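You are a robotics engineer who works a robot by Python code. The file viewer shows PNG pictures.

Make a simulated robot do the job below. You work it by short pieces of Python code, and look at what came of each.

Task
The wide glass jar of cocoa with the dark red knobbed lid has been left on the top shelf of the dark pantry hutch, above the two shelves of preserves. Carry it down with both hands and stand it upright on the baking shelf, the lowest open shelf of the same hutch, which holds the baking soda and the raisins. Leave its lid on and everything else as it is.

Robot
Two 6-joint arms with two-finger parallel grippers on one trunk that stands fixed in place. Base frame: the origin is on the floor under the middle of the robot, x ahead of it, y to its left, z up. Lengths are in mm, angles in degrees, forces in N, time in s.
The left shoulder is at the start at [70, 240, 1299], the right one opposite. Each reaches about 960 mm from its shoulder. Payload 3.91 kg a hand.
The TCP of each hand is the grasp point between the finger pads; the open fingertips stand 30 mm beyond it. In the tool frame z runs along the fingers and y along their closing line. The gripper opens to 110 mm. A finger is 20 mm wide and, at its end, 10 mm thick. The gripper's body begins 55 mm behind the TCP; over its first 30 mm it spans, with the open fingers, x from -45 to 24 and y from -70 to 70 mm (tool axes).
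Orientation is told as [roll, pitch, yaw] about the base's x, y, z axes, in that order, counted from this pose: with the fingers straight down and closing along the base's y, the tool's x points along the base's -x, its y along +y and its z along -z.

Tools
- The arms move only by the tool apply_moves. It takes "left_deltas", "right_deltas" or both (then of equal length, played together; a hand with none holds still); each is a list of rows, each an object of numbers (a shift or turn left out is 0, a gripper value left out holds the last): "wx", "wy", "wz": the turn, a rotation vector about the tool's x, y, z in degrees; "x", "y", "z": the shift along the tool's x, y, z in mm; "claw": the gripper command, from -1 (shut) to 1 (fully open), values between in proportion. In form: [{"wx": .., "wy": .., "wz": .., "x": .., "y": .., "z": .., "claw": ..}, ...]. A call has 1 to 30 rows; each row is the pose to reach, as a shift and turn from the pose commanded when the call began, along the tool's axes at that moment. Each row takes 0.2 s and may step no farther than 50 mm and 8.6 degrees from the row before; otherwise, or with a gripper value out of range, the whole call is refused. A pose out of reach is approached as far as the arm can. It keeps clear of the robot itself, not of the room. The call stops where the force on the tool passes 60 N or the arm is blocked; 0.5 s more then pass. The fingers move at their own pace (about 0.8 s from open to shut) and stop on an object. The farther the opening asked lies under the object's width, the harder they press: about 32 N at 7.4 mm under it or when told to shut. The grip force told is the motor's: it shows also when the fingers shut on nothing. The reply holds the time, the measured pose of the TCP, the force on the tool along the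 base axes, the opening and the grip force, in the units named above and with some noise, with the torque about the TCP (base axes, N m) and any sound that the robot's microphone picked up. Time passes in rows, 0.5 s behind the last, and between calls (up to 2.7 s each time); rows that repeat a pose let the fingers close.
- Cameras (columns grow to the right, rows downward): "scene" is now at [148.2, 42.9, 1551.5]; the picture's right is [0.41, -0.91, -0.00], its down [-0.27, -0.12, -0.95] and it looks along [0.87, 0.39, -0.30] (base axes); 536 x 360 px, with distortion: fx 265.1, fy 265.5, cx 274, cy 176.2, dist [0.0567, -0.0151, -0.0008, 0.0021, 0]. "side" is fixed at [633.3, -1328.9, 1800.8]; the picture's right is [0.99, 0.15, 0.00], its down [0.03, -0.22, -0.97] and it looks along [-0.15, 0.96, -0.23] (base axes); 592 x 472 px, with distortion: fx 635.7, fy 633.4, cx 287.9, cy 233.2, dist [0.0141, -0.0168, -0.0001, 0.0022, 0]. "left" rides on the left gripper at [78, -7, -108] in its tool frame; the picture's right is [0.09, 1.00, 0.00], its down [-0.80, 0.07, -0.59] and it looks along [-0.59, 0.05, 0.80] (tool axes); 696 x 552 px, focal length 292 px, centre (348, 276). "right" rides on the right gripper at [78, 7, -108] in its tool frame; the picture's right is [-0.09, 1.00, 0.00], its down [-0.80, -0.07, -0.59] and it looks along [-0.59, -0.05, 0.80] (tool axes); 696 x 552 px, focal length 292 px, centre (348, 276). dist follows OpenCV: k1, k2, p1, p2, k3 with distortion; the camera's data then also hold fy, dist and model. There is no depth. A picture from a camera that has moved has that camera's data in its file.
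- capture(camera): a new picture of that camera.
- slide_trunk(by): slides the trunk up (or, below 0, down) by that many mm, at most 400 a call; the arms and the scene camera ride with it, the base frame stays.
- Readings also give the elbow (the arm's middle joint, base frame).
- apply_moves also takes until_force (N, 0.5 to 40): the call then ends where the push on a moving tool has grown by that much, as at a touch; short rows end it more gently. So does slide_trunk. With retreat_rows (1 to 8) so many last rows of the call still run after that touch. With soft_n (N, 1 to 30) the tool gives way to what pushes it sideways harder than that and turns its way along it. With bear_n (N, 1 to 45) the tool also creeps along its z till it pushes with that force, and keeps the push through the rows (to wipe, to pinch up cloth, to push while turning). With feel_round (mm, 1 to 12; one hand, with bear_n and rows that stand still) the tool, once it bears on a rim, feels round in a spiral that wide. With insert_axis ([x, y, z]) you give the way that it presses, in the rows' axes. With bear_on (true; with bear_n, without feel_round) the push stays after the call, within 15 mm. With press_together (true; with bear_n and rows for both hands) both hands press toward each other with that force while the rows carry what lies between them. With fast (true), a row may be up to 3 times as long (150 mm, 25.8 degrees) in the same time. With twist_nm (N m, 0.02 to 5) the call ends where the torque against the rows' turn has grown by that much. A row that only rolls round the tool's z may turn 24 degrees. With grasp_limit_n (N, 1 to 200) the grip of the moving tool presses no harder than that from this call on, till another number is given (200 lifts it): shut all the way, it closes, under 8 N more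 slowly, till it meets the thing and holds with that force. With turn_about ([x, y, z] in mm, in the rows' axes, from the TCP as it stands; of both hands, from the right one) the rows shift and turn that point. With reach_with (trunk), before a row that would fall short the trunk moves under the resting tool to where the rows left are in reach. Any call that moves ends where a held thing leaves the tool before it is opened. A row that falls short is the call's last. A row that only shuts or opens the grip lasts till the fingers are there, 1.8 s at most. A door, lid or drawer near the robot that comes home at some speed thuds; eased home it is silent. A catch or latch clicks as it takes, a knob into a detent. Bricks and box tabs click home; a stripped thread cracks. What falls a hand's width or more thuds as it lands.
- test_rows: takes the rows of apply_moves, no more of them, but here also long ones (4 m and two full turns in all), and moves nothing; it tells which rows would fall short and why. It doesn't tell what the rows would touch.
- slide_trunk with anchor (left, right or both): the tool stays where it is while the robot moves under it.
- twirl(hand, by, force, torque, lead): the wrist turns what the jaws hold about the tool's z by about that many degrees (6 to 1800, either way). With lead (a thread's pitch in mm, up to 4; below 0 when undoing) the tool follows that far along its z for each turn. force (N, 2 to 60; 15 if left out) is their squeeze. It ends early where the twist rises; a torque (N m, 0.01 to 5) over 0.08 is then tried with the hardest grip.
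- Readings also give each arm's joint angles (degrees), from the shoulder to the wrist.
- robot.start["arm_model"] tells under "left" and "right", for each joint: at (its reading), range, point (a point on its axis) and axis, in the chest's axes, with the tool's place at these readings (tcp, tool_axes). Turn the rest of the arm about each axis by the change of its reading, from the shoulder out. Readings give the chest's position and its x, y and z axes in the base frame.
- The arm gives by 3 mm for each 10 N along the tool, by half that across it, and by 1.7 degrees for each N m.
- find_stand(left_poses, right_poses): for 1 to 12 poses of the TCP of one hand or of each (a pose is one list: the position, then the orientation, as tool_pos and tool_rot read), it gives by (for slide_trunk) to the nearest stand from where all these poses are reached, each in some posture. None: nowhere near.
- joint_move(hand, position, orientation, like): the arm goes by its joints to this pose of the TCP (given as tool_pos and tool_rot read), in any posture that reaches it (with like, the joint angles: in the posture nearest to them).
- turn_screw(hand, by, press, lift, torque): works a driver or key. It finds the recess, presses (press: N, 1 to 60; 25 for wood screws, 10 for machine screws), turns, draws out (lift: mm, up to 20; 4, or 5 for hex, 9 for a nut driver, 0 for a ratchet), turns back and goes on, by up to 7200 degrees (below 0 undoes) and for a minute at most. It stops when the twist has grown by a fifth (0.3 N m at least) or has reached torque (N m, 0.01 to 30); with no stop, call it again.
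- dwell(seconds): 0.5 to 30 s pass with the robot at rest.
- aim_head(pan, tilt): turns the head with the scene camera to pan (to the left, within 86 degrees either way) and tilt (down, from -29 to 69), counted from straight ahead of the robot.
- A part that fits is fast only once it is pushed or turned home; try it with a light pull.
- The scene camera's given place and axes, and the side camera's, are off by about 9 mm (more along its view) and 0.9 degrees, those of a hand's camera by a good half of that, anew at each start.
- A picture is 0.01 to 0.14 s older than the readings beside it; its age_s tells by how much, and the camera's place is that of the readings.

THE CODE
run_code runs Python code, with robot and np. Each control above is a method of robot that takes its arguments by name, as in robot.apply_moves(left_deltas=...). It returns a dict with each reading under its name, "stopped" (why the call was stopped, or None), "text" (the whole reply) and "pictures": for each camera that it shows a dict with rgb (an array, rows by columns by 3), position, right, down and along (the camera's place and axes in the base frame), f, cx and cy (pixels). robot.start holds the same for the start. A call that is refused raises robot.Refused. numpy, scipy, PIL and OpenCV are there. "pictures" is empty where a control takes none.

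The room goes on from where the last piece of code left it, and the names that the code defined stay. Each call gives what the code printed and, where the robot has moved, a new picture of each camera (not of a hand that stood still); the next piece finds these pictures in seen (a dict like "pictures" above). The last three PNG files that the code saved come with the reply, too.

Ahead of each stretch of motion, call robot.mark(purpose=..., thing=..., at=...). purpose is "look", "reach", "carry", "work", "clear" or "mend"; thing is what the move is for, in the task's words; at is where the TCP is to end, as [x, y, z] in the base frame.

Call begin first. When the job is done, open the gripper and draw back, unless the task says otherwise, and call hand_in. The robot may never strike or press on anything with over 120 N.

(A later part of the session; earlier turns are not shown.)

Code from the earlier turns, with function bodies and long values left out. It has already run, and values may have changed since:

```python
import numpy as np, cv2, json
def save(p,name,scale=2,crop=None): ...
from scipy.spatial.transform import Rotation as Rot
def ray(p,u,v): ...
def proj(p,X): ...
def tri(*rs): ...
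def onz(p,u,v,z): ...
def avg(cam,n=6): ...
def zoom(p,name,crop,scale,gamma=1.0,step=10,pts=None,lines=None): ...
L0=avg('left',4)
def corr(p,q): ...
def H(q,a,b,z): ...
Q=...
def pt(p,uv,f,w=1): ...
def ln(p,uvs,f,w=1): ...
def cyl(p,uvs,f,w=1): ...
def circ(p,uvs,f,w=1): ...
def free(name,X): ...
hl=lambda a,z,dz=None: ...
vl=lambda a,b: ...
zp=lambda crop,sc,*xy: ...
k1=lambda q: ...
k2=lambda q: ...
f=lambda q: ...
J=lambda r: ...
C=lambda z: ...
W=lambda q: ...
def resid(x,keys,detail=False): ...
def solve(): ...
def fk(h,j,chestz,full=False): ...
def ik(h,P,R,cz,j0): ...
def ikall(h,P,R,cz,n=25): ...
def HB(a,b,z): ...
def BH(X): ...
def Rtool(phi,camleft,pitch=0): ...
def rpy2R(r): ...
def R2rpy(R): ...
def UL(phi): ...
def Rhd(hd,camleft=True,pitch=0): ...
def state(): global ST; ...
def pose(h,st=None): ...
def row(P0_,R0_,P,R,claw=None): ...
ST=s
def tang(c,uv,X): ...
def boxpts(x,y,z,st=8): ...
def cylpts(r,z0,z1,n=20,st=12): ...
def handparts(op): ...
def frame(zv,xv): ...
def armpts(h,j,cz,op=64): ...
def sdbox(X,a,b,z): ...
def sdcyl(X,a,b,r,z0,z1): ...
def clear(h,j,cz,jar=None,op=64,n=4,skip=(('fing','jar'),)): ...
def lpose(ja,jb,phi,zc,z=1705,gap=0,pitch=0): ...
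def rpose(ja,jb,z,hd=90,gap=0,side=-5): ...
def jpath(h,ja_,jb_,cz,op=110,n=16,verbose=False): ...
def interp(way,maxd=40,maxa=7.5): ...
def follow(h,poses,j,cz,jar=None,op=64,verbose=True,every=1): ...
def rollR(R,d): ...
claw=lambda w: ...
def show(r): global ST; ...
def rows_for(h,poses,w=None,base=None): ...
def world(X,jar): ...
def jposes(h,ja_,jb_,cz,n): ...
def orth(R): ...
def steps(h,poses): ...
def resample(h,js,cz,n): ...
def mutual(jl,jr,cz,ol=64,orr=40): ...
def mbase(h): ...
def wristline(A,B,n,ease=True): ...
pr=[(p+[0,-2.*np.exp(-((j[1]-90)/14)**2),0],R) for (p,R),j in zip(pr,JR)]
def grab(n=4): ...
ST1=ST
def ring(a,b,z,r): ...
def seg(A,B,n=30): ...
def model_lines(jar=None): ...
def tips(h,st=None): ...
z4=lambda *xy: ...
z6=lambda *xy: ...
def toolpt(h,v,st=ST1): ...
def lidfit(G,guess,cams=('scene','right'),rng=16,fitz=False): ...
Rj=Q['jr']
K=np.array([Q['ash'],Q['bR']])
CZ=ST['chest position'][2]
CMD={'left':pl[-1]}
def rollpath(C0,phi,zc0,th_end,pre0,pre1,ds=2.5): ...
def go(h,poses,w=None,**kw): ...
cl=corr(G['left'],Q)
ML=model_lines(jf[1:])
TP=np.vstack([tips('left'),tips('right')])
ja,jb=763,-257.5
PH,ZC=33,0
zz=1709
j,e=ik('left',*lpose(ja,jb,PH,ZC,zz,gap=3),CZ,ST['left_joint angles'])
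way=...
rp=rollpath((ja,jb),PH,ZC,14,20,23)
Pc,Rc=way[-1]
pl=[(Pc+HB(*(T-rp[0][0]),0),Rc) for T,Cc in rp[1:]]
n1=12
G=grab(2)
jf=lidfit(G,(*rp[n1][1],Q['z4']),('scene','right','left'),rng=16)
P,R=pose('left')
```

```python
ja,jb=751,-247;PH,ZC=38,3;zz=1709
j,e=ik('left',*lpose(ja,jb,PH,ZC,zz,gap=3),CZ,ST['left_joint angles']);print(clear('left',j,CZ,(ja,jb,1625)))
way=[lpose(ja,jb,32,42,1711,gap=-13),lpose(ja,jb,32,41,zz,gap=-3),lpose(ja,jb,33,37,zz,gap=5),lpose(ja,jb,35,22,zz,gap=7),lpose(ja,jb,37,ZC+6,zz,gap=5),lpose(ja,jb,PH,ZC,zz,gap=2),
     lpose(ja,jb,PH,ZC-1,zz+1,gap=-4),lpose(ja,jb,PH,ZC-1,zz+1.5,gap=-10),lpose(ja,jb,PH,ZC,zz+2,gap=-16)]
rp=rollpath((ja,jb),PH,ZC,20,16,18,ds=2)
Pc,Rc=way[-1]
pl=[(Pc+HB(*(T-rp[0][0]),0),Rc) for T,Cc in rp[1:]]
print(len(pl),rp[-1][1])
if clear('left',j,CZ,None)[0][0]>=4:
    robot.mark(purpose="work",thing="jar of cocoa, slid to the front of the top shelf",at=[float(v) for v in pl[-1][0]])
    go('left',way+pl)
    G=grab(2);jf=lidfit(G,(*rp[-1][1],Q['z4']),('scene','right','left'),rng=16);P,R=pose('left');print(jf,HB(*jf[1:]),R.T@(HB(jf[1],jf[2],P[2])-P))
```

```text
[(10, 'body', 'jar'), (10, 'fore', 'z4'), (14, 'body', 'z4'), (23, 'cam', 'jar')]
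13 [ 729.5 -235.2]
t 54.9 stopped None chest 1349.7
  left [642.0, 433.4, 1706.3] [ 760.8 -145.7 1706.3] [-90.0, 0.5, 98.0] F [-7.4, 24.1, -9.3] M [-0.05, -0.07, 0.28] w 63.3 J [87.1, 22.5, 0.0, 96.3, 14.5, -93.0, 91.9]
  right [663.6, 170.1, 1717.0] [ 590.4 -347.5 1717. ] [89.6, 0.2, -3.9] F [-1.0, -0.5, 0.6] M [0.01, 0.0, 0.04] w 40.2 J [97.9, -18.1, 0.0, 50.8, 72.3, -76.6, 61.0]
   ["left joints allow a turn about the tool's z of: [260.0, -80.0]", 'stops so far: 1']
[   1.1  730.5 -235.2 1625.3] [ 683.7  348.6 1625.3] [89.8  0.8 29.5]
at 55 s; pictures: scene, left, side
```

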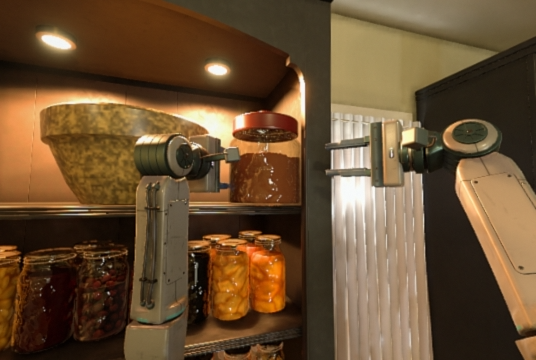

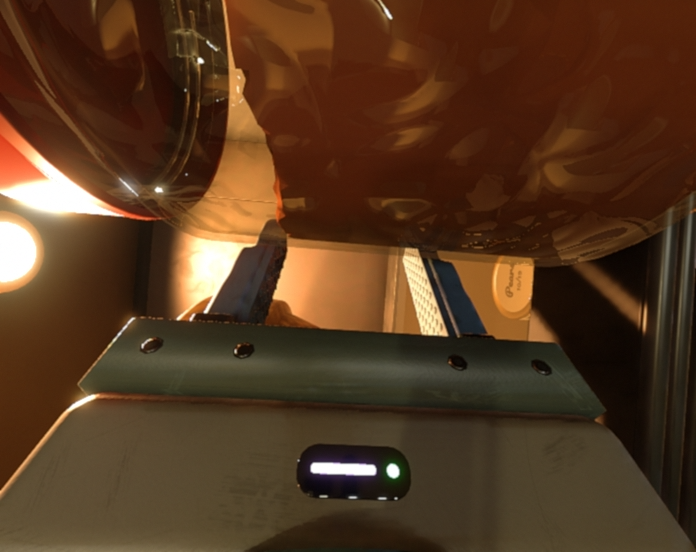

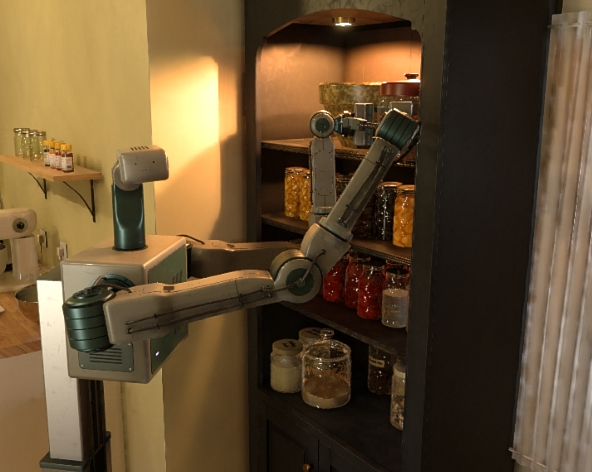

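```python
ML=model_lines(jf[1:]);TP=np.vstack([tips('left'),tips('right')])
zoom(corr(G['scene'],Q),'a.png',(170,90,370,240),5,0.7,pts=TP,lines=ML[:2]+ML[6:9]+ML[-4:])
zoom(corr(G['right'],Q),'c.png',(160,0,560,330),3,0.6,step=20,pts=TP,lines=ML)
ja,jb=730.5,-235.2
CMD['right']=(np.array(ST1['right_tool_pos']),rpy2R(ST1['right_tool_rot']))
for PH,zc,pit in((43,10,0),(43,12,-7),(45,12,-7),(44,14,-10)):
    j,e=ik('left',*lpose(ja,jb,PH,zc,1708,gap=3,pitch=pit),CZ,ST['left_joint angles']);print(PH,zc,pit,j,clear('left',j,CZ,(ja,jb,1625)))
def both(Jb,PH=44,pit=-8,zc=12,gl=-10,gr=-10,hd=88):
    a,b,z=BH(Jb);return lpose(a,b,PH,zc,z+83,gl,pit),rpose(a,b,z+94,hd,gr,0)
path=[(683.7,348.6,1625),(660,335,1640),(620,295,1640),(595,240,1635),(590,200,1550),(590,180,1400),(590,175,1260),(590,180,1120),(590,215,980),(595,250,900),(625,305,885),(662,340,880),(662,340,868)]
jl=ST['left_joint angles'];jr=ST['right_joint angles'];PL=[];PR=[]
for Jb in path:
    A_,B_=both(np.array(Jb,float));PL.append(A_);PR.append(B_)
    jl,e=ik('left',*A_,CZ,jl);jr,e2=ik('right',*B_,CZ,jr if jr[3]>20 else np.array(jr)+[0,0,0,20,0,0,0]);print(BH(Jb),jl,round(e),jr,round(e2),mutual(jl,jr,CZ))
print(robot.test_rows(left_deltas=rows_for('left',PL,base=CMD['left']),right_deltas=rows_for('right',PR,base=CMD['right']))['text'])
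```

```text
43 10 0 [ 86.7  26.8   0.   89.3  24.9 -86.2  89.8] [(13, 'body', 'z4'), (14, 'fore', 'z4'), (15, 'body', 'jar'), (27, 'elbow', 'z3')]
43 12 -7 [ 90.5  25.4   0.   85.9  23.4 -93.8  88.3] [(10, 'body', 'jar'), (17, 'fore', 'z4'), (21, 'body', 'z4'), (24, 'box', 'bowl')]
45 12 -7 [ 90.6  26.    0.   84.8  25.9 -93.   87.7] [(10, 'body', 'jar'), (11, 'fore', 'z4'), (21, 'body', 'z4'), (21, 'box', 'bowl')]
44 14 -10 [ 92.3  25.1   0.   83.8  23.8 -96.6  87.4] [(9, 'body', 'jar'), (14, 'box', 'bowl'), (16, 'fore', 'z4'), (26, 'body', 'z4')]
[ 730.5 -235.2 1625. ] [ 91.   24.    0.   85.7  22.9 -95.1  88.3] 0 [113.1 -23.    0.   16.4  81.8 -66.9  41.4] 2 109
[ 704.1 -228.1 1640. ] [ 93.   22.9   0.   88.   21.9 -99.2  89.2] 0 [107.3 -23.    0.   32.   75.8 -69.7  52.1] 2 109
[ 647.6 -228.2 1640. ] [  93.2   19.8    0.    96.1   19.4 -107.    92. ] 0 [ 98.4 -22.6   0.   54.2  69.5 -76.1  65.2] 0 107
[ 591.  -249.6 1635. ] [  93.3   12.7    0.   102.4   12.6 -113.4   92.7] 0 [ 93.7 -19.5   0.   67.   70.  -81.9  72.2] 0 107
[ 559.3 -274.4 1550. ] [  81.5    8.     0.   115.9    7.9 -115.    93.6] 1 [ 80.2 -18.4   0.   82.8  69.8 -87.1  73.5] 0 107
[ 545.2 -288.6 1400. ] [  58.3    5.4    0.   131.6    4.3 -107.8   93.6] 0 [ 59.6 -19.5   0.   96.6  68.8 -91.4  65.9] 0 107
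[ 541.6 -292.1 1260. ] [ 33.    4.6   0.  137.9   2.2 -89.   93.5] 0 [ 42.3 -20.2   0.  100.9  68.6 -92.5  52.5] 0 107
[ 545.2 -288.6 1120. ] [  9.7   5.8   0.  134.3   1.1 -62.2  95.2] 0 [ 28.6 -19.7   0.   97.   69.3 -90.7  35.2] 0 107
[ 569.9 -263.8  980. ] [ -4.8  12.7   0.  121.6  -0.2 -35.  103. ] 0 [ 20.8 -20.6   0.   83.7  69.  -85.8  15. ] 0 107
[ 598.1 -242.5  900. ] [ -7.9  16.7   0.  110.1  -2.2 -20.5 108.8] 0 [ 21.  -21.1   0.   69.6  70.  -80.8   1.9] 0 107
[ 658.2 -224.7  885. ] [ -4.3  23.5   0.  101.6   2.8 -15.4 110.9] 0 [ 29.3 -23.    0.   52.4  72.  -74.8  -6.1] 4 110
[ 709.1 -226.   880. ] [  1.2  25.7   0.   93.4  15.1 -12.5 100.8] 0 [ 42.  -23.    0.   29.5  79.1 -69.2 -16.7] 6 111
[ 709.1 -226.   868. ] [  1.2  25.    0.   91.7  16.8 -10.9  98.3] 0 [ 42.2 -23.    0.   27.3  79.8 -68.2 -18.7] 2 109
right hand would fall short: row 8, 9, 10, 11, 12, 13 (row 8: the arm would meet the robot's body; short by 134.0 mm and 0.0 degrees; the last pose is in reach with the trunk moved by -800.0 mm; with reach_with the robot looks for a place from which the rows are in reach)
at 55 s; pictures: scene, side, a.png, c.png
```

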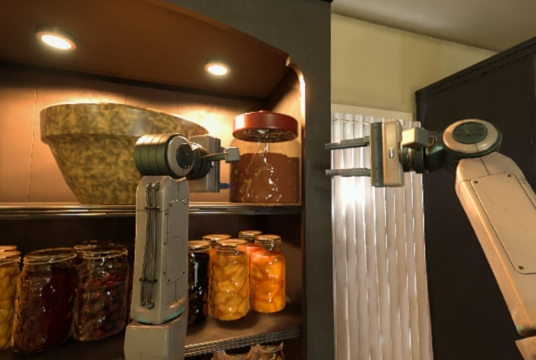

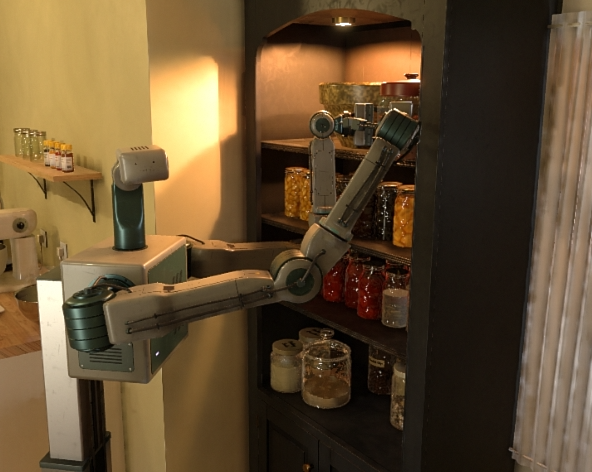

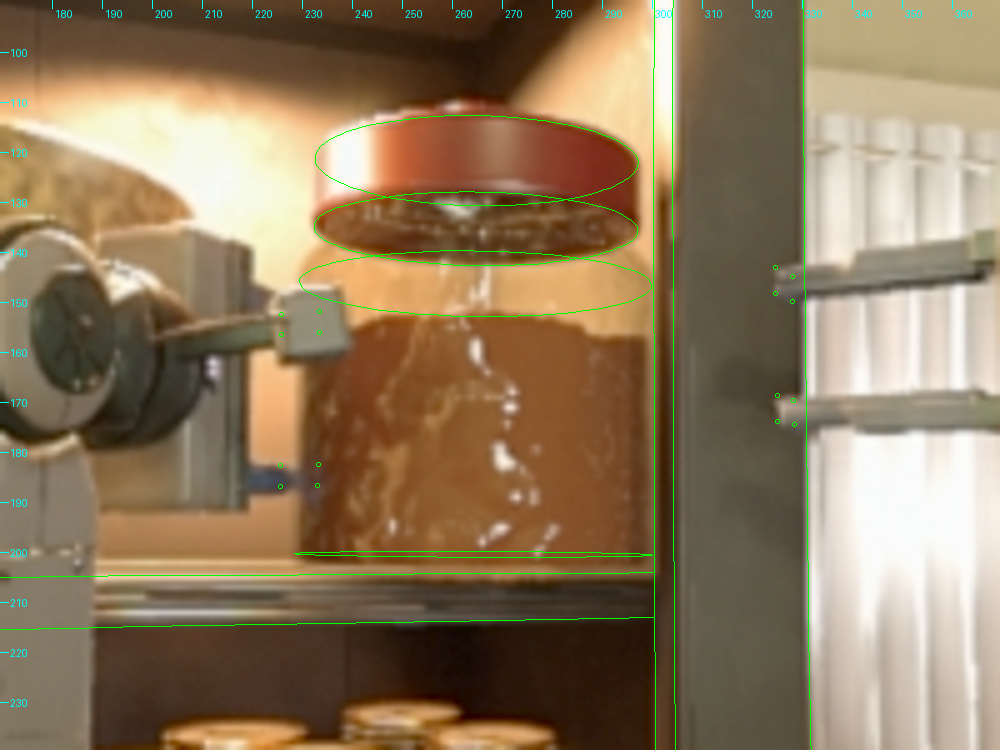

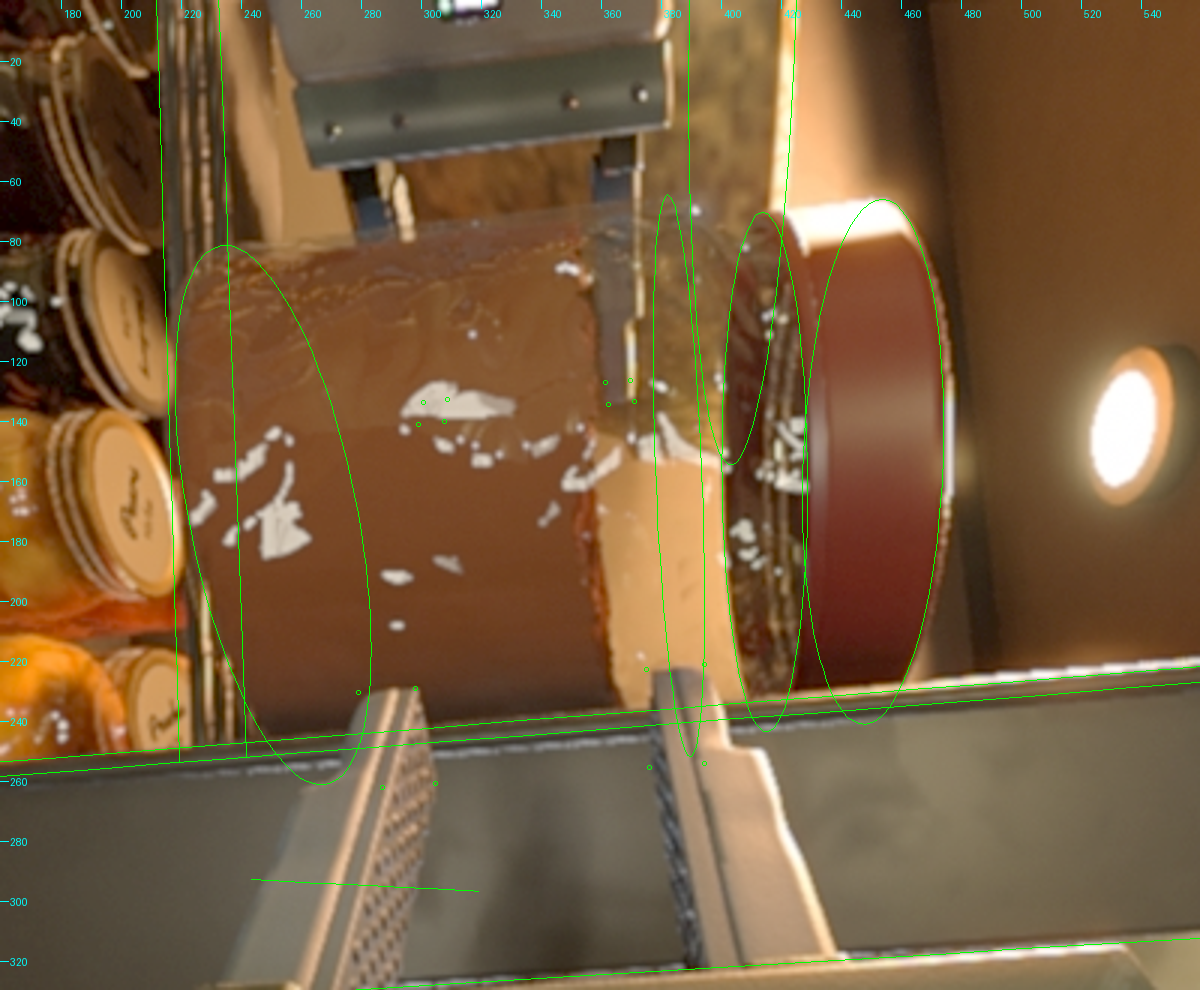

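```python
jr0=np.array(ST['right_joint angles'])
for J1 in (22,28,34,40,46,52):
    js=[np.array([J1,j2,0,50,72,-76,J1-36.]) for j2 in (-4,-8,-10,-12,-14,-16,-18,-20,-21,-22,-23)]
    ps=jposes('right',jr0,js[0],CZ,5)[:-1]+[fk('right',j,CZ) for j in js]
    print(J1,robot.test_rows(right_deltas=rows_for('right',ps,base=mbase('right')))['text'][:130])
cl0=corr(L0,Q);print([BH(onz(cl0,*uv,0)) for uv in [(403.5,1),(411,14),(418.5,27)]])
jl=[75,20,0,100,10,-90,89]
for PHb,pit,zc in((36,0,12),(33,0,12),(30,0,12),(26,0,12),(30,0,18),(30,-8,12),(30,4,12)):
    jl,e=ik('left',*lpose(708,-228,PHb,zc,715+84+8,0,pit),506,jl);print(PHb,pit,zc,jl,BH(fk('left',jl,506,True)[2][3]),clear('left',jl,506,None,n=3))
```

```text
22 right hand would fall short: row 9, 10, 11, 12, 13, 14, 15 (row 9: the arm would meet the robot's body; short by 21.0 mm and 2.0 d
28 right hand would fall short: row 10, 11, 12, 13, 14, 15 (row 10: the arm would meet the robot's body; short by 21.0 mm and 2.0 deg
34 right hand would fall short: row 11, 12, 13, 14, 15 (row 11: the arm would meet the robot's body; short by 16.0 mm and 1.0 degrees
40 right hand would fall short: row 12, 13, 14, 15 (row 12: the arm would meet the robot's body; short by 15.0 mm and 1.0 degrees; th
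46 right hand would fall short: row 14, 15 (row 14: the arm would meet the robot's body; short by 15.0 mm and 1.0 degrees; the last p
52 right hand would fall short: row 15 (row 15: the arm would meet the robot's body; short by 7.0 mm and 0.0 degrees; the last pose i
[array([567.8, 486.1,   0. ]), array([623.6, 487.9,   0. ]), array([681.7, 489.9,   0. ])]
36 0 12 [ 77.6  27.2   0.  104.1  17.7 -91.2  96.3] [608.   -2.5 448.2] [(-2, 'fore', 'knobs'), (10, 'elbow', 'cab'), (12, 'fore', 'cab')]
33 0 12 [ 77.7  25.6   0.  105.2  13.2 -92.8  96. ] [604.4 -13.2 448. ] [(9, 'fore', 'knobs'), (12, 'elbow', 'cab'), (16, 'fore', 'cab')]
30 0 12 [ 77.9  23.9   0.  106.1   8.6 -94.3  95.5] [600.3 -24.7 447.9] [(16, 'elbow', 'cab'), (20, 'fore', 'knobs'), (21, 'fore', 'cab')]
26 0 12 [ 78.1  21.5   0.  107.2   2.2 -96.   94.5] [593.7 -41.  447.9] [(21, 'elbow', 'cab'), (22, 'body', 'cab'), (28, 'fore', 'cab')]
30 0 18 [ 77.9  24.    0.  107.1   8.7 -95.2  95.7] [600.7 -23.8 448.2] [(16, 'elbow', 'cab'), (20, 'fore', 'knobs'), (21, 'fore', 'cab')]
30 -8 12 [  82.2   22.3    0.   102.4    7.8 -102.7   93.6] [598.5 -37.5 475.3] [(17, 'elbow', 'cab'), (23, 'fore', 'cab'), (25, 'fore', 'knobs')]
30 4 12 [ 75.7  24.7   0.  107.7   8.7 -89.7  96.5] [600.5 -17.8 434.4] [(15, 'body', 'cab'), (16, 'elbow', 'cab'), (18, 'fore', 'knobs')]
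at 55 s; pictures: scene, side
```

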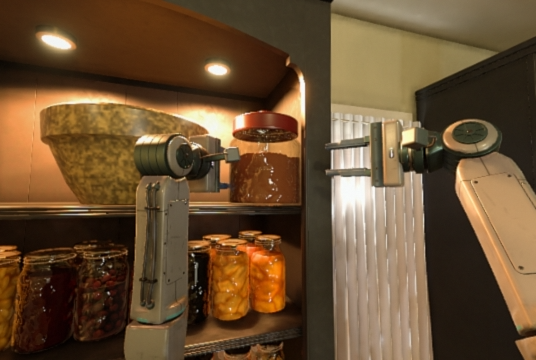

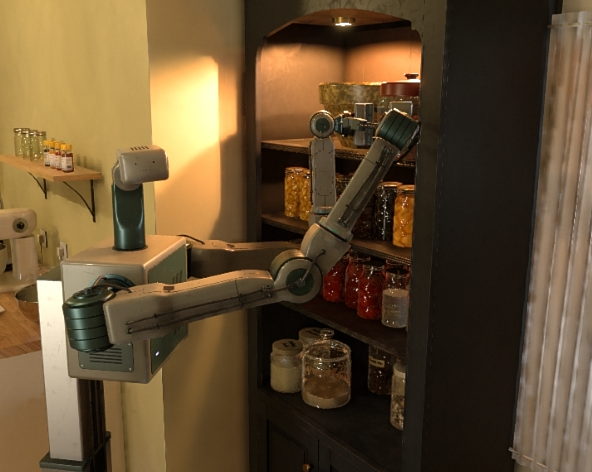

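```python
for h in('left','right'):print(h,np.array(ST1[h+'_tool_pos'])-fk(h,ST1[h+'_joint angles'],ST1['chest position'][2])[0])
print('cmd right was',pr[-1][0]+[0,0,51],CMD['right'][0])
ja,jb=730.5,-235.2;PH,ZC,zz=41,6,1709
Pc,Rc=CMD['left'];Pm,_=pose('left')
wl=[(Pc+(Pm-Pc)*[.2,.2,.7],Rc),(Pc+(Pm-Pc)*[.6,.6,.9],Rc),(Pm,Rc),lpose(ja,jb,38.5,27,1708,gap=5),lpose(ja,jb,39.5,18,zz,gap=6),lpose(ja,jb,40.5,10,zz,gap=6),lpose(ja,jb,PH,ZC,zz,gap=4),lpose(ja,jb,PH,ZC-1,zz,gap=3)]
Pr,Rr=CMD['right'];E=rpose(ja,jb,1718,88.5,4,-2)
E=(np.array([679.5,E[0][1],1718]),E[1])
w=Rot.from_matrix(Rr.T@E[1]).as_rotvec()
wr=[(Pr+(E[0]-Pr)*t,Rr@Rot.from_rotvec(w*t).as_matrix()) for t in (.08,.22,.4,.58,.74,.87,.96,1)]
print(E[0]);follow('right',wr,ST['right_joint angles'],CZ,(ja,jb,1625),40,every=4)
t=robot.test_rows(left_deltas=rows_for('left',wl,base=CMD['left']),right_deltas=rows_for('right',wr,base=CMD['right']));print(t['text'])
def go2(pl_,pr_,wl=None,wr=None,**kw):
    r=robot.apply_moves(left_deltas=rows_for('left',pl_,wl,base=CMD['left']),right_deltas=rows_for('right',pr_,wr,base=CMD['right']),**kw);show(r)
    if r['stopped'] is None:CMD['left']=pl_[-1];CMD['right']=pr_[-1]
    else:print('STOPPED: commanded poses not updated')
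    return r
if t['text'].startswith('every'):
    robot.mark(purpose="reach",thing="jar of cocoa, with both hands",at=[float(v) for v in E[0]])
    go2(wl,wr)
    G=grab(2);jf=lidfit(G,(ja,jb,Q['z4']),('scene','right','left'),rng=8);print(jf,HB(*jf[1:]))
    for h in('left','right'):P,R=pose(h);print(R.T@(HB(jf[1],jf[2],P[2])-P))
    ML=model_lines(jf[1:]);TP=np.vstack([tips('left'),tips('right')])
    zoom(corr(G['scene'],Q),'a.png',(170,90,370,240),5,0.7,pts=TP,lines=ML[:2]+ML[6:9]+ML[-4:])
    zoom(corr(G['right'],Q),'c.png',(0,0,696,360),2,0.6,step=20,pts=TP,lines=ML)
```

```text
left [ 6.7  1.7 -4.1]
right [ 4.8  2.1 -3.6]
cmd right was [ 665.  160. 1719.] [ 665.6  159.6 1716.7]
[ 679.5  234.2 1718. ]
   0 [ 589.4 -352.9 1716.8] [ 98.8 -18.9   0.   47.7  72.4 -75.5  59.2] 0 [(63, 'fing', 'stileR'), (83, 'fing', 'wallR'), (103, 'fing', 'z4')]
   4 [ 630.6 -324.5 1717.7] [104.7 -21.6   0.   33.6  75.9 -70.8  51. ] 0 [(22, 'fing', 'stileR'), (55, 'fing', 'wallR'), (62, 'box', 'stileR')]
   7 [ 646.8 -313.3 1718. ] [108.8 -22.4   0.   24.9  79.  -68.7  45.9] 0 [(12, 'fing', 'stileR'), (44, 'box', 'stileR'), (52, 'fing', 'wallR')]
every row is in reach
t 57.8 stopped None chest 1350.7
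  left [673.7, 440.1, 1708.2] [ 788.  -163.3 1708.2] [-89.9, 0.0, 93.8] F [0.2, -0.5, -0.3] M [0.02, -0.02, 0.01] w 63.8 J [87.2, 25.3, 0.0, 89.9, 21.4, -87.1, 90.1]
  right [679.0, 233.7, 1716.0] [ 646.1 -313.3 1716. ] [90.0, 0.0, -1.4] F [0.4, 0.5, 0.1] M [0.01, -0.01, -0.03] w 40.2 J [108.1, -22.4, 0.0, 27.1, 78.3, -69.3, 47.2]
   ["left joints allow a turn about the tool's z of: [260.0, -80.0]", "right joints allow a turn about the tool's z of: [120.0, -210.0]", 'stops so far: 1']
[   1.1  730.5 -234.7 1625.3] [ 683.3  348.9 1625.3]
[91.6 -0.   3.6]
[ -1.5   0.  115.3]
at 58 s; pictures: scene, right, left, side, a.png, c.png
```

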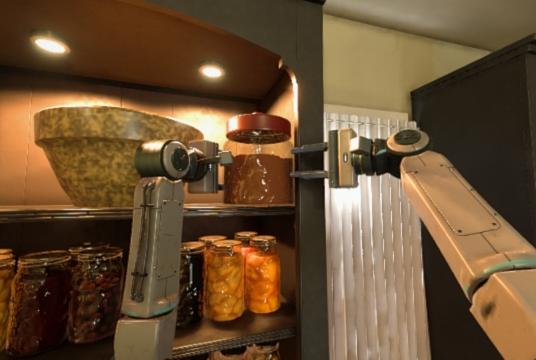

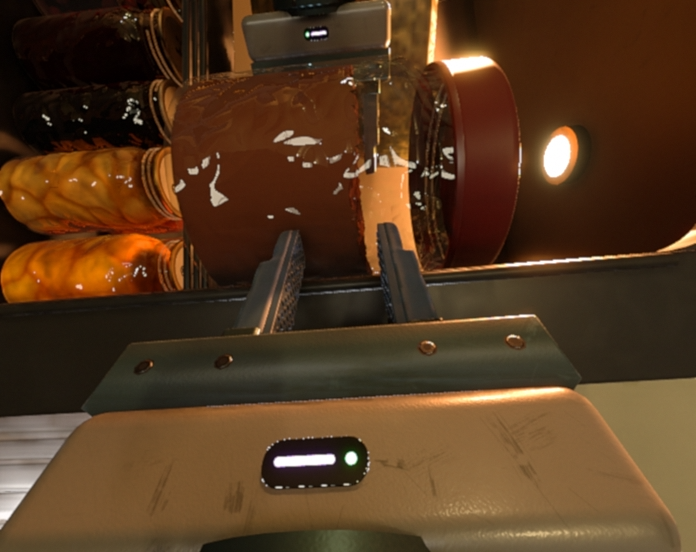

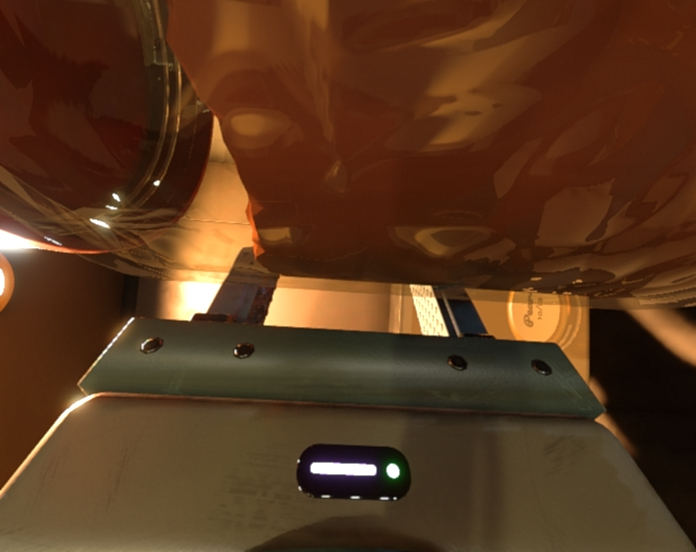

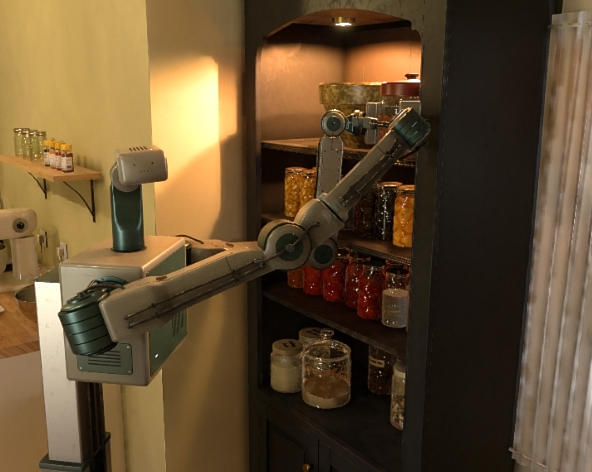

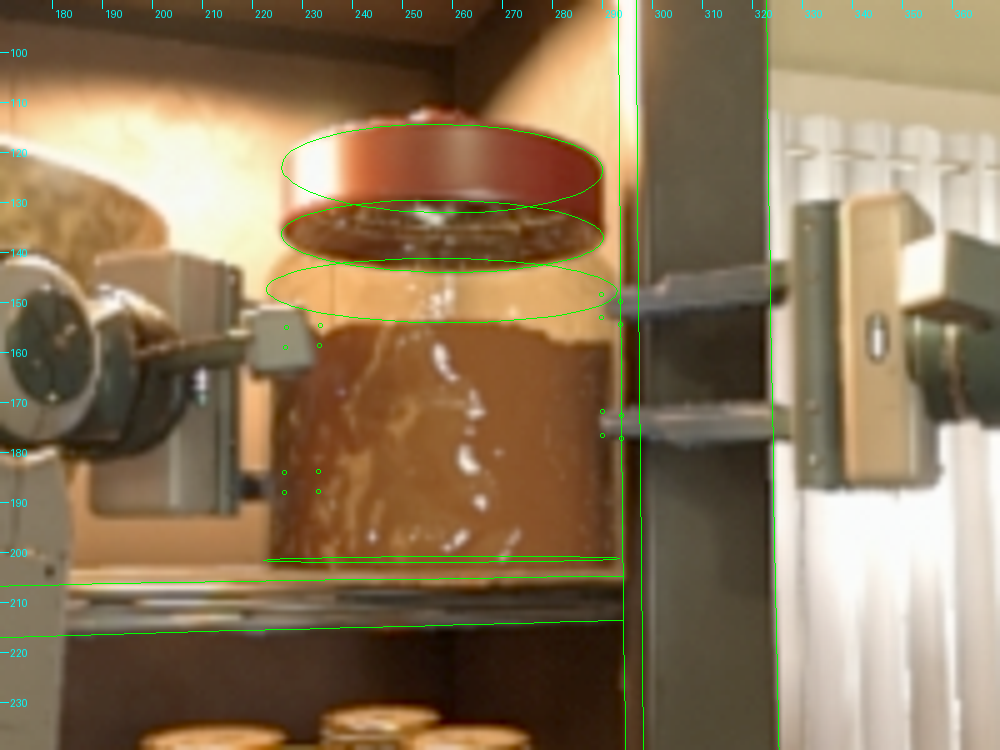

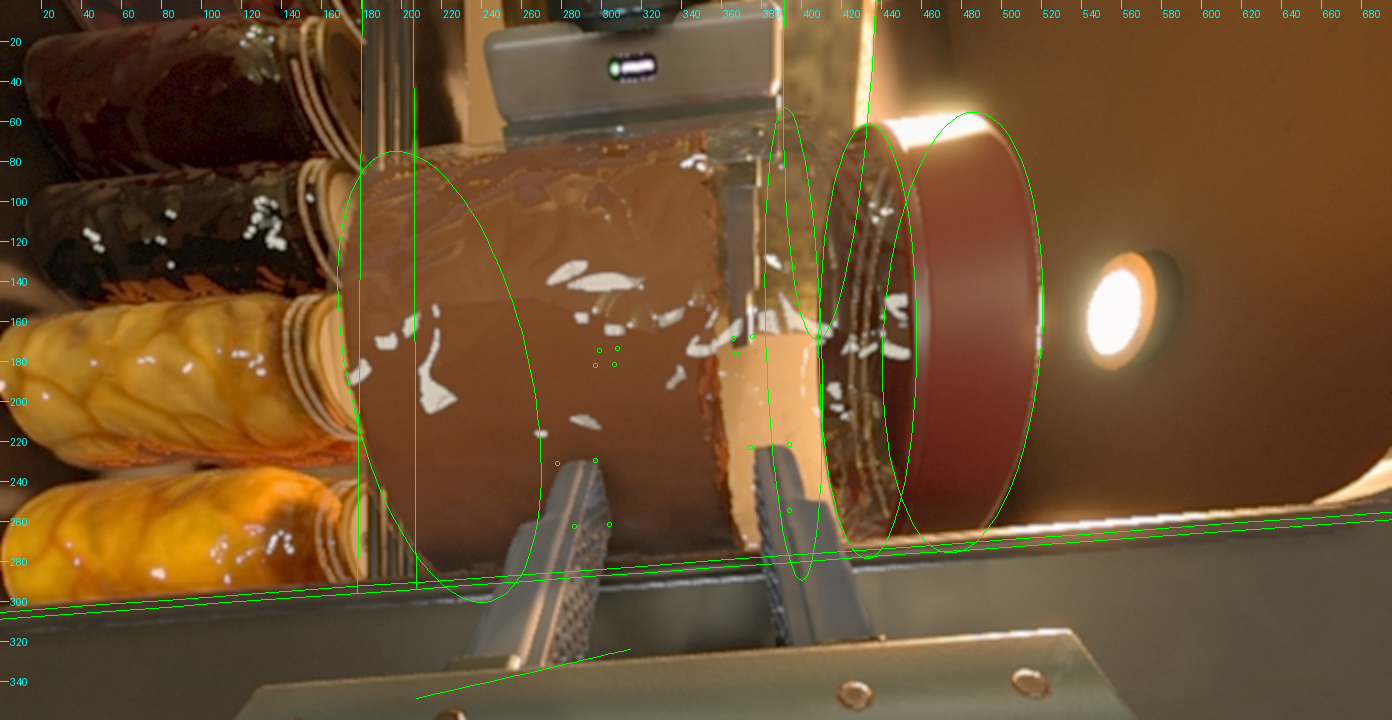

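```python
(Pl,Rl),(Pr,Rr)=CMD['left'],CMD['right'];u,l=UL(41)
wl=[(Pl-u*a-np.array([0,b,0]),Rl) for a,b in((2,0),(3,1.5),(3,4),(3,7),(3,9.5))]
wr=[(Pr+np.array([0,b,0]),Rr) for b in (3,6,9,12,15)]
t=robot.test_rows(left_deltas=rows_for('left',wl,base=CMD['left']),right_deltas=rows_for('right',wr,base=CMD['right']));print(t['text'])
if t['text'].startswith('every'):
    robot.mark(purpose="reach",thing="jar of cocoa, with both hands",at=[float(v) for v in Pr+[0,5,0]])
    go2(wl,wr)
    G=grab(2);jf=lidfit(G,(ja,jb,Q['z4']),('scene','right','left'),rng=8);print(jf,HB(*jf[1:]))
    for h in('left','right'):P,R=pose(h);print(R.T@(HB(jf[1],jf[2],P[2])-P),CMD[h][0]-P)
```

```text
every row is in reach
t 59.1 stopped None chest 1350.7
  left [671.0, 437.9, 1708.0] [ 784.5 -162.9 1708. ] [-89.6, 0.7, 95.1] F [1.1, 26.3, 1.7] M [-0.39, 0.02, 0.33] w 63.8 J [87.3, 24.8, 0.0, 90.5, 19.7, -88.0, 91.0]
  right [682.1, 238.6, 1717.7] [ 651.8 -312.  1717.7] [90.3, -0.2, -1.0] F [-5.0, -25.4, -5.9] M [0.23, -0.15, 0.34] w 39.4 J [109.8, -22.4, 0.0, 23.0, 80.3, -68.5, 44.3]
   ["left joints allow a turn about the tool's z of: [260.0, -80.0]", "right joints allow a turn about the tool's z of: [130.0, -210.0]", 'stops so far: 1']
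[   1.   729.5 -233.2 1625.3] [ 681.6  349.3 1625.3]
[89.2  1.1  2.7] [-1.6 -6.1  1. ]
[  2.5  -0.6 110.7] [-2.6 10.6  0.3]
at 59 s; pictures: scene, right, side
```

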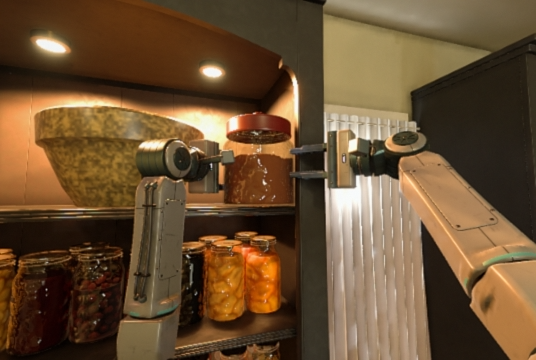

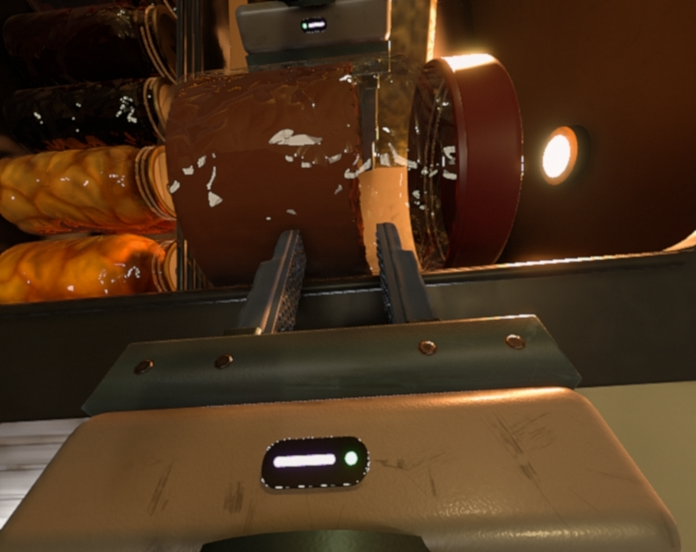

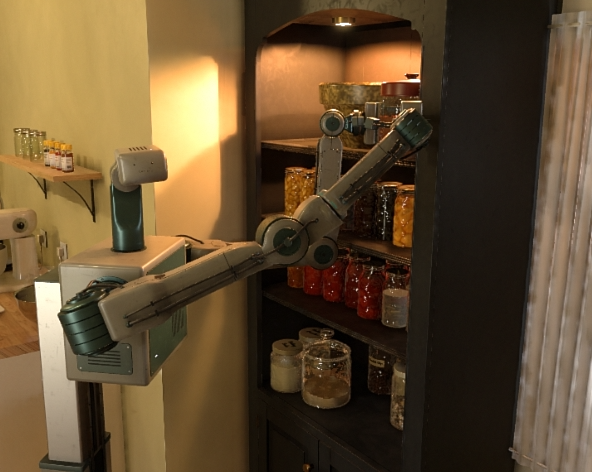

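```python
(Pl,Rl),(Pr,Rr)=CMD['left'],CMD['right']
d=[(-1,0,0,.5),(-2,0,1,1),(-4,0,4,1),(-6,0,8,1),(-8,0,12,1)]
wl=[(Pl+np.array([x,y-4.5*k,z+1.0*k]),Rl) for x,y,z,k in d]
wr=[(Pr+np.array([x-1*k,y+2.5*k,z-1.0*k]),Rr) for x,y,z,k in d]
t=robot.test_rows(left_deltas=rows_for('left',wl,base=CMD['left']),right_deltas=rows_for('right',wr,base=CMD['right']));print(t['text'])
def held(guess=None):
    global G,jf
    G=grab(2);P,R=pose('right');g=BH(P+R@[0,0,110.5])-[0,0,92.5] if guess is None else guess
    jf=lidfit(G,g,('scene','right','left'),rng=8,fitz=True);print('jar',jf,HB(*jf[1:]),'sumF',np.array(ST['left_force'])+ST['right_force'])
    for h in('left','right'):P,R=pose(h);print(' ',h,'base in tool',R.T@(HB(*jf[1:])-P),'cmd-meas',CMD[h][0]-P)
if t['text'].startswith('every'):
    robot.mark(purpose="carry",thing="jar of cocoa",at=[float(v) for v in wr[-1][0]-[0,14,0]])
    go2(wl,wr);held()
```

```text
every row is in reach
t 61.0 stopped None chest 1350.6
  left [667.8, 438.8, 1714.2] [ 782.9 -160.  1714.2] [-88.7, 1.0, 95.7] F [1.1, 35.5, -11.2] M [-0.5, 0.13, 0.43] w 63.6 J [88.9, 24.1, 0.0, 90.6, 18.5, -90.3, 91.2]
  right [681.4, 237.5, 1726.5] [ 650.5 -312.3 1726.5] [89.8, 0.4, -1.7] F [-1.3, -36.1, -10.3] M [-0.03, 0.05, 0.2] w 39.4 J [109.7, -22.3, 0.0, 25.8, 78.6, -68.9, 47.7]
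   ["left joints allow a turn about the tool's z of: [260.0, -80.0]", "right joints allow a turn about the tool's z of: [120.0, -210.0]", 'stops so far: 1']
jar [   1.   730.8 -231.8 1633.6] [ 681.5  351.1 1633.6] sumF [ -0.2  -0.6 -21.5]
  left base in tool [87.2 82.   6.8] cmd-meas [ -6.4 -11.5   7.8]
  right base in tool [  2.6 -92.5 113.9] cmd-meas [-10.9  14.2   2.5]
at 61 s; pictures: scene, right, left, side
```

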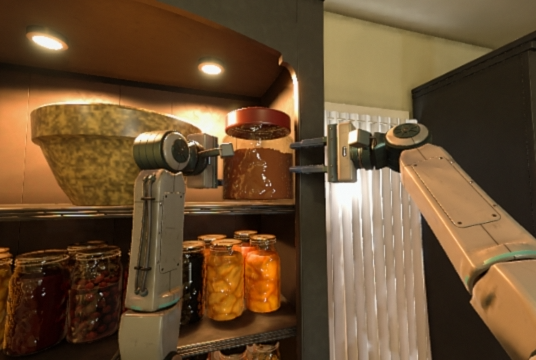

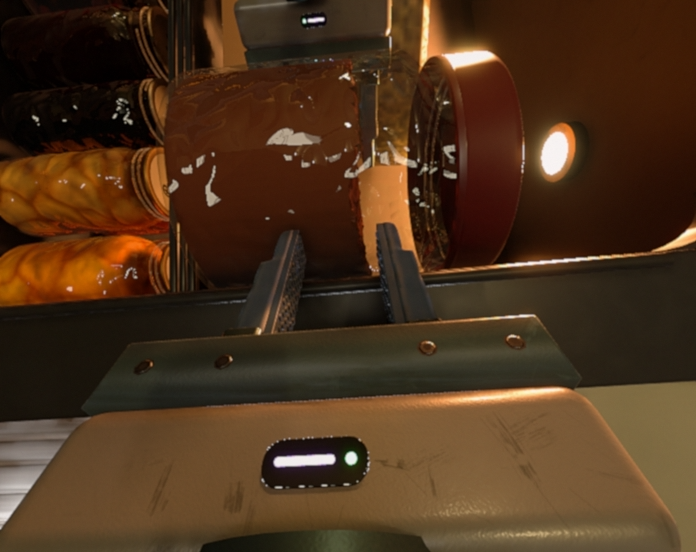

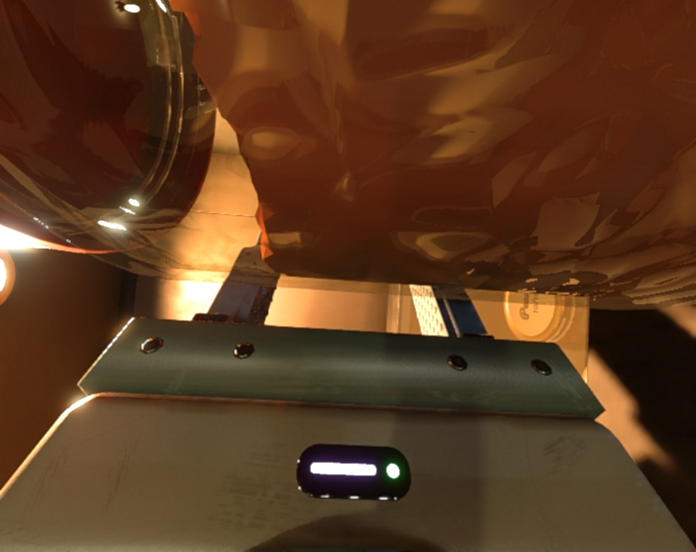

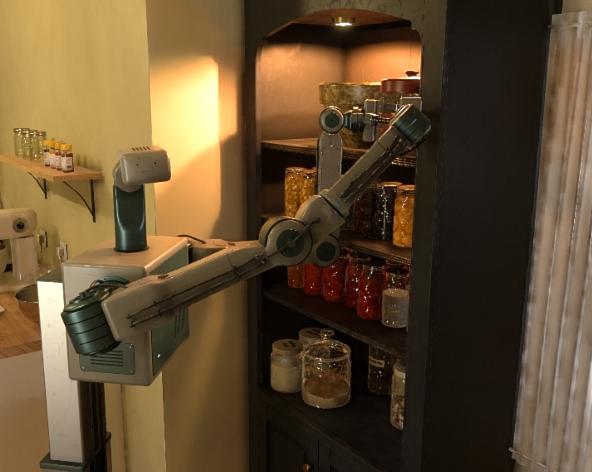

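```python
Gref=G
def shift(Ga,Gb,c,roi):
    f=lambda g:cv2.GaussianBlur(cv2.cvtColor(g[c]['rgb'],cv2.COLOR_RGB2GRAY).astype(np.float32),(0,0),1)
    a=f(Ga);b=f(Gb);x0,y0,x1,y1=roi;m=25
    X0=max(0,x0-m);Y0=max(0,y0-m)
    r=cv2.matchTemplate(b[Y0:y1+m,X0:x1+m],a[y0:y1,x0:x1],cv2.TM_CCOEFF_NORMED);iy,ix=np.unravel_index(r.argmax(),r.shape)
    sub=lambda v,i:i+(0.5*(v[i-1]-v[i+1])/(v[i-1]-2*v[i]+v[i+1]) if 0<i<len(v)-1 else 0)
    return round(float(sub(r[iy],ix)+X0-x0),2),round(float(sub(r[:,ix],iy)+Y0-y0),2),round(float(r.max()),2)
def creep(): print('creep px R',shift(Gref,G,'right',(345,180,470,260)),'L',shift(Gref,G,'left',(130,100,270,260)))
show(robot.dwell(seconds=2));G=grab(2);creep()
J0=HB(*jf[1:]);C0={h:CMD[h] for h in CMD};M0={h:pose(h) for h in CMD}
FOFF={'left':np.array([6,1.7,-4.]),'right':np.array([4.8,2.1,-3.6])}
def carry(Jb,rot=0,sq=0,src=None):
    Rz=Rot.from_euler('z',rot,degrees=True).as_matrix();o=[];src=src or C0
    for h,sg in(('left',-.45),('right',.55)):
        P,R=src[h];o.append((np.array(Jb,float)+Rz@(P-J0+[0,sg*sq,0]),Rz@R))
    return o
def checkcarry(path,cz,jl,jr,every=1):
    for i,(a,b,z,rot,sq) in enumerate(path):
        A_,B_=carry(HB(a,b,z),rot,sq);Am,Bm=carry(HB(a,b,z),rot,0,M0)
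        jl,e=ik('left',*Am,cz,jl);jr,e2=ik('right',B_[0]-FOFF['right'],B_[1],cz,jr if jr[3]>20 else np.array(jr)+[0,0,0,20,0,0,0]);jm,_=ik('right',*Bm,cz,jr)
        if i%every==0 or i==len(path)-1:print(np.array([a,b,z,rot]),'L',jl,round(e),clear('left',jl,cz,None,n=2),'R',jr,round(e2),clear('right',jm,cz,None,40,n=1))
OUT=[(726,-229,1637,0,1),(717,-226,1640,0,2.5),(704,-224,1642,0,3.5),(688,-223.5,1643,.5,3.5),(670,-223.5,1643,1.5,3.5),(650,-224,1643,3,3.5),(630,-224,1643,4.5,3.5),(612,-224,1642,6,3.5),(598,-224,1638,7,3.5),(591,-226,1626,8,3.5),(590,-228,1606,9,3.5),(590,-230,1584,10,3.5),(590,-232,1566,11,3.5),(590,-233,1556,11,3.5)]
checkcarry(OUT,CZ,ST['left_joint angles'],ST['right_joint angles'])
def cposes(path): 
    o=[carry(HB(a,b,z),rot,sq) for a,b,z,rot,sq in path];return [x[0] for x in o],[x[1] for x in o]
def test2(wl,wr): return robot.test_rows(left_deltas=rows_for('left',wl,base=CMD['left']),right_deltas=rows_for('right',wr,base=CMD['right']))['text']
print(test2(*cposes(OUT)),ST['trunk travel left (down, up)'])
```

```text
t 63.2 stopped None chest 1350.6
  left [667.6, 439.0, 1714.4] [ 782.9 -159.8 1714.4] [-88.7, 1.0, 95.6] F [0.2, 35.3, -10.7] M [-0.48, 0.08, 0.41] w 63.6 J [88.9, 24.1, 0.0, 90.6, 18.6, -90.2, 91.2]
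  right [681.0, 237.8, 1726.5] [ 650.4 -311.8 1726.5] [89.8, 0.4, -1.7] F [-0.1, -35.1, -11.1] M [0.02, 0.1, 0.16] w 39.4 J [109.6, -22.3, 0.0, 25.9, 78.6, -68.9, 47.7]
   ['stops so far: 1']
creep px R (-0.01, 0.09, 1.0) L (0.13, -0.0, 1.0)
[ 726 -229 1637    0] L [ 88.7  24.5   0.   89.7  18.9 -89.8  91. ] 0 [(23, 'body', 'z4'), (29, 'fore', 'z4')] R [113.7 -23.    0.   19.1  81.2 -68.3  44.7] 7 [(16, 'fing', 'stileR')]
[ 717 -226 1640    0] L [ 89.1  24.3   0.   90.9  18.8 -91.3  91.4] 0 [(26, 'body', 'z4'), (32, 'elbow', 'z3')] R [111.4 -23.    0.   24.7  79.1 -69.5  48.4] 8 [(24, 'fing', 'stileR')]
[ 704 -224 1642    0] L [ 89.3  23.9   0.   92.7  18.3 -93.2  91.9] 0 [(28, 'body', 'z4'), (33, 'elbow', 'z3')] R [108.4 -23.    0.   32.1  76.5 -71.1  53. ] 9 [(35, 'fing', 'stileR')]
[ 688.  -223.5 1643.     0.5] L [ 89.5  22.9   0.   95.2  16.9 -95.8  92.5] 0 [(29, 'body', 'z4'), (35, 'elbow', 'z3')] R [105.2 -23.    0.   39.5  74.4 -72.8  57.3] 6 [(49, 'fing', 'stileR')]
[ 670.  -223.5 1643.     1.5] L [ 89.6  21.4   0.   98.   14.5 -98.8  93. ] 0 [(32, 'body', 'z4'), (39, 'elbow', 'z3')] R [102.3 -23.    0.   46.2  73.1 -74.6  60.9] 2 [(64, 'fing', 'stileR')]
[ 650 -224 1643    3] L [  90.    19.2    0.   101.1   10.8 -102.2   93.1] 0 [(44, 'elbow', 'z3'), (46, 'body', 'z4')] R [100.4 -22.5   0.   50.9  73.5 -76.7  63.2] 0 [(81, 'fing', 'stileR')]
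[ 630.  -224.  1643.     4.5] L [  90.5   16.8    0.   104.     6.9 -105.7   92.6] 0 [(51, 'elbow', 'z3'), (54, 'fing', 'z4')] R [ 99.  -21.8   0.   54.6  74.7 -78.8  65.1] 0 [(99, 'fing', 'stileR')]
[ 612 -224 1642    6] L [  90.9   14.3    0.   106.5    2.9 -108.7   91.6] 0 [(57, 'fing', 'z4'), (60, 'elbow', 'z3')] R [ 97.9 -21.1   0.   57.7  76.1 -80.6  66.6] 0 [(114, 'fing', 'stileR')]
[ 598 -224 1638    7] L [  90.9   12.4    0.   108.8   -0.2 -111.    90.7] 0 [(59, 'fing', 'z4'), (66, 'elbow', 'z3')] R [ 96.5 -20.7   0.   60.7  76.9 -82.   68. ] 0 [(127, 'fing', 'stileR')]
[ 591 -226 1626    8] L [  89.5   11.1    0.   111.3   -2.7 -112.1   90.1] 0 [(55, 'fing', 'z4'), (70, 'elbow', 'z3')] R [ 94.4 -20.6   0.   63.1  77.6 -83.2  68.2] 0 [(132, 'fing', 'stileR')]
[ 590 -228 1606    9] L [  86.7   10.5    0.   114.2   -4.4 -112.3   90. ] 0 [(46, 'fing', 'z4'), (72, 'elbow', 'z3')] R [ 91.6 -20.8   0.   65.2  77.9 -84.2  67.4] 0 [(132, 'fing', 'stileR')]
[ 590 -230 1584   10] L [  83.5   10.1    0.   117.2   -5.9 -112.2   90. ] 0 [(43, 'fing', 'z4'), (76, 'elbow', 'z3')] R [ 88.7 -21.2   0.   67.1  78.2 -85.3  66.4] 0 [(130, 'fing', 'stileR')]
[ 590 -232 1566   11] L [  80.9    9.5    0.   119.6   -7.8 -112.    89.7] 0 [(44, 'fing', 'z4'), (83, 'elbow', 'z3')] R [ 86.4 -21.3   0.   68.2  78.8 -86.1  65.2] 0 [(129, 'fing', 'stileR')]
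[ 590 -233 1556   11] L [  79.4    9.6    0.   120.7   -7.7 -111.7   90. ] 0 [(44, 'fing', 'z4'), (87, 'elbow', 'z3')] R [ 85.  -21.5   0.   69.4  78.4 -86.5  65. ] 0 [(129, 'fing', 'stileR')]
every row is in reach [-846.0, 94.0]
at 63 s; pictures: scene, side
```

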